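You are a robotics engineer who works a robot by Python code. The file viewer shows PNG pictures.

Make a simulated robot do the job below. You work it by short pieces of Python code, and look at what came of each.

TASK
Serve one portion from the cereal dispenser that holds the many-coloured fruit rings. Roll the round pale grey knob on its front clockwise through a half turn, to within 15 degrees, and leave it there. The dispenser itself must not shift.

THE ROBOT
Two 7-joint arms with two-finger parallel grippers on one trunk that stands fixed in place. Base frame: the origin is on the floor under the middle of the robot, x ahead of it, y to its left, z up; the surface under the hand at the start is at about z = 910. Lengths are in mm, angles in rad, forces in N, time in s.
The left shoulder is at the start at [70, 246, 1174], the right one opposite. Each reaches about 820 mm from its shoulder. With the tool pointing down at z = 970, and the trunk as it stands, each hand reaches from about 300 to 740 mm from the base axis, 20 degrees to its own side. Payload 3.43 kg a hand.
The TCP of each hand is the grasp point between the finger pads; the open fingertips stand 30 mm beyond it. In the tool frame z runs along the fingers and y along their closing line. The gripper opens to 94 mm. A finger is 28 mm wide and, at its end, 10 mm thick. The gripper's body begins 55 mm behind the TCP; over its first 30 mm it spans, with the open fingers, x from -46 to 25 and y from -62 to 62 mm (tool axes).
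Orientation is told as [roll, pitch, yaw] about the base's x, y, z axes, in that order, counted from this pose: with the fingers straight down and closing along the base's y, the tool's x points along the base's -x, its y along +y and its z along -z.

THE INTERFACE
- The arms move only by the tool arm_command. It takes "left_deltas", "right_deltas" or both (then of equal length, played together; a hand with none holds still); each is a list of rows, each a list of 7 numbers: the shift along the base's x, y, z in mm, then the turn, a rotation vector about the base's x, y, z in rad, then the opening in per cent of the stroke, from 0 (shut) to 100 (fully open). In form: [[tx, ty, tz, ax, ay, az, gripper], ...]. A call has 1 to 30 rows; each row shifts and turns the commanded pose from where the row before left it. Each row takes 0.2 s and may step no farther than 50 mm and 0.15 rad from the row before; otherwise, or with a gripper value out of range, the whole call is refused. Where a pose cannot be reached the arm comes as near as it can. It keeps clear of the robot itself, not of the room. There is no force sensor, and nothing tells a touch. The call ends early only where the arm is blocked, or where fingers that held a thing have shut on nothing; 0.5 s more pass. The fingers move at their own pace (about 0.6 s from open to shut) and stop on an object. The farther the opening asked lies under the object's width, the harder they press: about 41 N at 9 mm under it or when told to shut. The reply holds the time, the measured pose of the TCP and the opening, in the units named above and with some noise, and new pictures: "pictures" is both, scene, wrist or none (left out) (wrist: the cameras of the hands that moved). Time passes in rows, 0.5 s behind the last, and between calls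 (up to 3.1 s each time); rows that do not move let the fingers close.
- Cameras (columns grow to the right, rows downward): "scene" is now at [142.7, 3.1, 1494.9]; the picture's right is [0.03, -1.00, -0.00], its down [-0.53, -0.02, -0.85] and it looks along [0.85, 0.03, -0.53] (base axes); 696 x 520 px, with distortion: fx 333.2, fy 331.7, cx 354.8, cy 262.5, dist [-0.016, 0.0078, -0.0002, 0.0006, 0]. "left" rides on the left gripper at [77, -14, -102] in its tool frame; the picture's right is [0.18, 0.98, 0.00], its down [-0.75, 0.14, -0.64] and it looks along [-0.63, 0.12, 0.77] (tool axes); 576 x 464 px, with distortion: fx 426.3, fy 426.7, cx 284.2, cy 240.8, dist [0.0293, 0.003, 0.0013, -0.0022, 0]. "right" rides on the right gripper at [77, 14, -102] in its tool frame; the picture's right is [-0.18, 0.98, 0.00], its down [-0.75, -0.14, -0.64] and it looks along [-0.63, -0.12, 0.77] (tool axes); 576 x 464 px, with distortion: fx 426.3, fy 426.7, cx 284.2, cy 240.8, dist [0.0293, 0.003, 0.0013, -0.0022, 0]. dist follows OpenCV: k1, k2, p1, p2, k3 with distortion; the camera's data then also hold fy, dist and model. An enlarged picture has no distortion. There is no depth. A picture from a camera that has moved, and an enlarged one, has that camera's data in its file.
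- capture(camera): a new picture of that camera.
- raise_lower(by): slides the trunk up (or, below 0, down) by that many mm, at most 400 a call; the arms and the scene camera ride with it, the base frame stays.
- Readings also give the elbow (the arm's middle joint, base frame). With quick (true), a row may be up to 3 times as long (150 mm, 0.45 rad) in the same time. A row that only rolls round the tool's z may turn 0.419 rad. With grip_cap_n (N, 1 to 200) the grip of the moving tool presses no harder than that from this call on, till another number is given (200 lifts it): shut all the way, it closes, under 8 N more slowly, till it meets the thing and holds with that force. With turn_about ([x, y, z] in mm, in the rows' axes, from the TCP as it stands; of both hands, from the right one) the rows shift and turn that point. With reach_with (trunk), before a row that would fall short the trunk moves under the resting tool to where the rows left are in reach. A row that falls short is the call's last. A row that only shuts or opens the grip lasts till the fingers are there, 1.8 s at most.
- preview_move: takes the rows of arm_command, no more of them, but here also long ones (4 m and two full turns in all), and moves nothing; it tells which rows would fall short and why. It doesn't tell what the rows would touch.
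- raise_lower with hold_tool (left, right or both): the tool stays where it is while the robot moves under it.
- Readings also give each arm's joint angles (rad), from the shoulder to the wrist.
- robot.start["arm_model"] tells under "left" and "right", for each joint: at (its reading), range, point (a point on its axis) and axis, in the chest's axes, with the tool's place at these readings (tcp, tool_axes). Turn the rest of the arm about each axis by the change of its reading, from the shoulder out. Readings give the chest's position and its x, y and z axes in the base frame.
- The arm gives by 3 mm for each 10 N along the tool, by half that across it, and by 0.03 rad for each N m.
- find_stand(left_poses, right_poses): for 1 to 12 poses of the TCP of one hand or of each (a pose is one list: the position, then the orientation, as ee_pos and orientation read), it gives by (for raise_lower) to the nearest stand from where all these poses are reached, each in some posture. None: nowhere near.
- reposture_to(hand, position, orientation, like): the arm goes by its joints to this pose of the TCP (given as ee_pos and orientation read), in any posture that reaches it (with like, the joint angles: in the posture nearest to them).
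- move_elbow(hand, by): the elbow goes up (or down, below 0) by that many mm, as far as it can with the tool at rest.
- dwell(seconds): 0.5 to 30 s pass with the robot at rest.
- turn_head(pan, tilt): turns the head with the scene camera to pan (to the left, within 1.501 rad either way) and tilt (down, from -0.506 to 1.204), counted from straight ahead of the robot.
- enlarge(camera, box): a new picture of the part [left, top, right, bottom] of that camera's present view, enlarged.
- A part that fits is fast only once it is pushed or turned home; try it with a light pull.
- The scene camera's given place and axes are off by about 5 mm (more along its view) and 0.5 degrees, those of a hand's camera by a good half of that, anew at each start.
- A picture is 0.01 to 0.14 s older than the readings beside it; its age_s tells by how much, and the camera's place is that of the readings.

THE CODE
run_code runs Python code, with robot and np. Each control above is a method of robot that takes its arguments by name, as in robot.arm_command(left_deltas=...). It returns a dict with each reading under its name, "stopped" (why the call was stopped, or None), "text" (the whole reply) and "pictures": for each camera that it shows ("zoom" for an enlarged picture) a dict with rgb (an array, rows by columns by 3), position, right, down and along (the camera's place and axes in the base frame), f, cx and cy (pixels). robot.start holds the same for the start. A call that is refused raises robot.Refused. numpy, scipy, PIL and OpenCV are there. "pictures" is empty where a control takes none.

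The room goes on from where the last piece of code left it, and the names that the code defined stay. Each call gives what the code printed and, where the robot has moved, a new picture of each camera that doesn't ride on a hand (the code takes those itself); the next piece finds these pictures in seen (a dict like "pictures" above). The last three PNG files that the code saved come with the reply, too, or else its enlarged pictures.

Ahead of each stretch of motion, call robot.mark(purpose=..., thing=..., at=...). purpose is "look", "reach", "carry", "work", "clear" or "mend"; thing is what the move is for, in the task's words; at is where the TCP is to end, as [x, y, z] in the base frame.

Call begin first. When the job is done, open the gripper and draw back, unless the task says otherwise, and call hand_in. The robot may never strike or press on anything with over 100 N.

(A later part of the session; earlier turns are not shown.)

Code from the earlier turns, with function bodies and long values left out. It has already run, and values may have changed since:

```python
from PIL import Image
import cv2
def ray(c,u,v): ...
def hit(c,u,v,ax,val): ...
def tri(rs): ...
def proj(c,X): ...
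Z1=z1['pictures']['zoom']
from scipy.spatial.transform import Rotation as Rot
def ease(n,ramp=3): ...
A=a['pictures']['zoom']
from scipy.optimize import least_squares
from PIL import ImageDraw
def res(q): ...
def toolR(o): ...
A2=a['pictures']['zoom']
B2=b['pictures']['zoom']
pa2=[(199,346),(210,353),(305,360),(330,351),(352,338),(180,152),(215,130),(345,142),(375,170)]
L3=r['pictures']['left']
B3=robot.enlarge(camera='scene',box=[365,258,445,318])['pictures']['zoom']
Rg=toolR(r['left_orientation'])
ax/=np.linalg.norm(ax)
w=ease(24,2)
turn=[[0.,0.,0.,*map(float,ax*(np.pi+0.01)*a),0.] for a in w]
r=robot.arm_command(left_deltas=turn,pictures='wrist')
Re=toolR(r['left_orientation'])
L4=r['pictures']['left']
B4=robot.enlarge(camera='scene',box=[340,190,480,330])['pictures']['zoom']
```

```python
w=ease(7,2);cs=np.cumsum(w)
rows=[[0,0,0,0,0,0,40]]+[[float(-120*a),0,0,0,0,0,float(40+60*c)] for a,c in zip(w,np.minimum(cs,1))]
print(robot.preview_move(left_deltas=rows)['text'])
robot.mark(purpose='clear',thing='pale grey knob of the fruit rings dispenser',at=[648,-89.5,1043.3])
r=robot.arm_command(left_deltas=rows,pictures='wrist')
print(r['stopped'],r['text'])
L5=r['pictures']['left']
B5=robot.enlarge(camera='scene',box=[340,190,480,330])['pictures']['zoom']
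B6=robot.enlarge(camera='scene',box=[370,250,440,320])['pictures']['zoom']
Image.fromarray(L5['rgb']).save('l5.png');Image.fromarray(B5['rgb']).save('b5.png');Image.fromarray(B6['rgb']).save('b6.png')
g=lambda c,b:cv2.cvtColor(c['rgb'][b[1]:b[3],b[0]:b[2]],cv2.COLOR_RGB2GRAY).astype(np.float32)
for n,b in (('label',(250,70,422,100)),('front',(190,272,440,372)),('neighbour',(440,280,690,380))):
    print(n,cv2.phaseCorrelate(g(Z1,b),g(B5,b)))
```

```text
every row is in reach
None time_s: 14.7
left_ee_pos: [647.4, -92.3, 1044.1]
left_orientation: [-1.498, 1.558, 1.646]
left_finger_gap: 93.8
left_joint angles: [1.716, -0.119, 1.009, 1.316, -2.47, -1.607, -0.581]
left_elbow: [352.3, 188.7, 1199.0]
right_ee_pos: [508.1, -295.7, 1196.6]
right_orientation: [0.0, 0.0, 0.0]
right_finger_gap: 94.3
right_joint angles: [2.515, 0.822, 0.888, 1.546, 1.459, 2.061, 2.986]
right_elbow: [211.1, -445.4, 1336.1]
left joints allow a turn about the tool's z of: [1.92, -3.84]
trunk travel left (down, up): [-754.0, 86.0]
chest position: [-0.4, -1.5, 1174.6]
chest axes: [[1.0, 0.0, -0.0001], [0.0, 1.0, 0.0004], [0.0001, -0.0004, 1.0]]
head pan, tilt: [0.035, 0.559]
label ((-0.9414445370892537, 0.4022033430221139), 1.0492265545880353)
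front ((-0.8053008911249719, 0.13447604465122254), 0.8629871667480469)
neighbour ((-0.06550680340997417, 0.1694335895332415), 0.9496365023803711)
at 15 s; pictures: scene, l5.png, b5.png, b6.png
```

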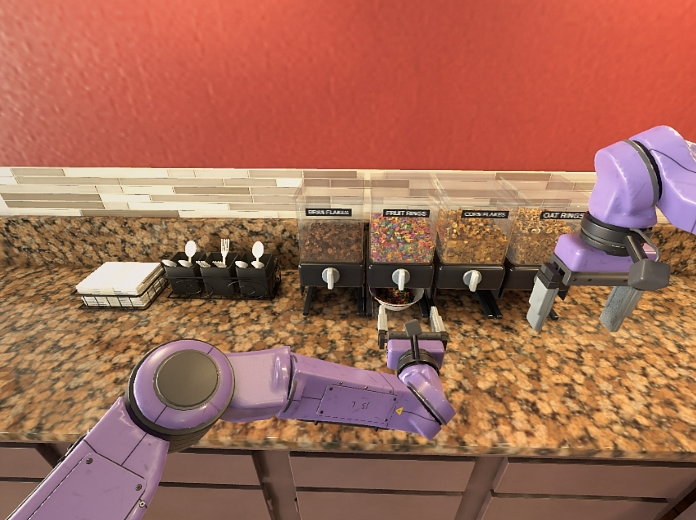

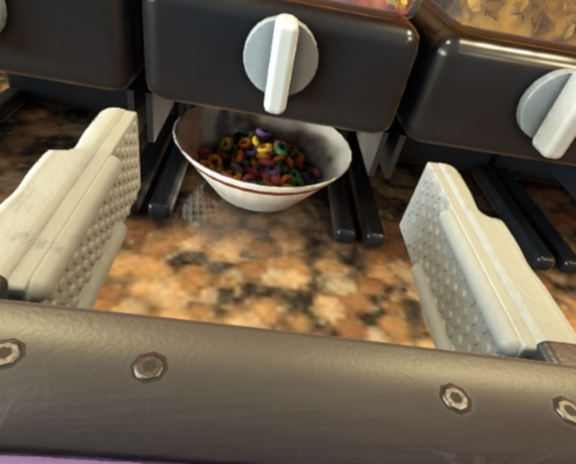

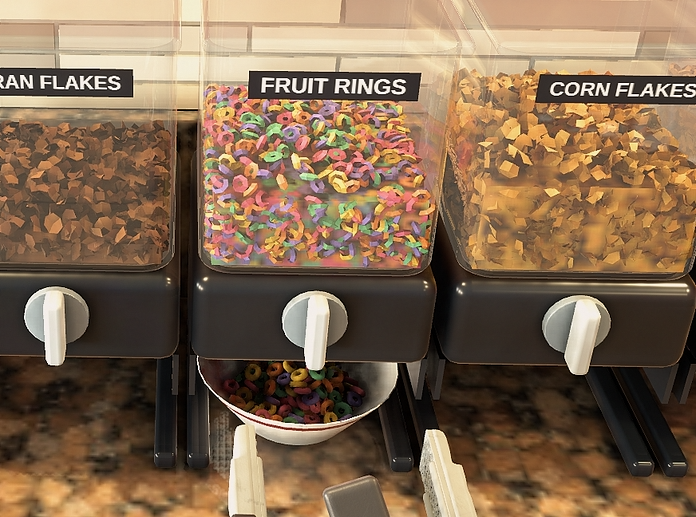

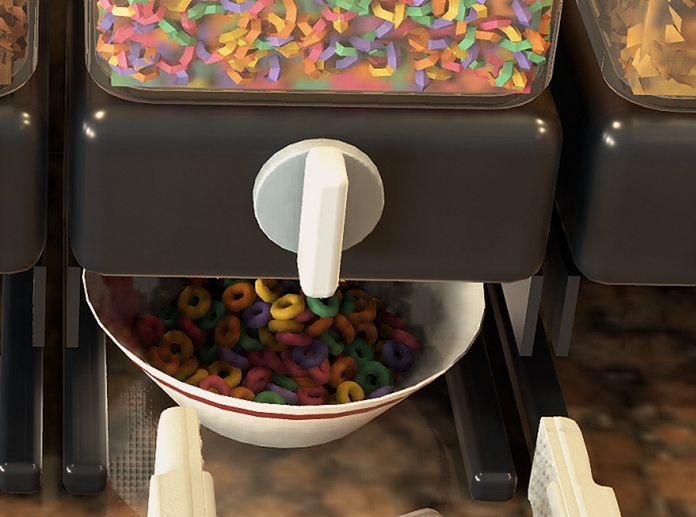

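Request:
hand_in()

```text
Handed in.
```

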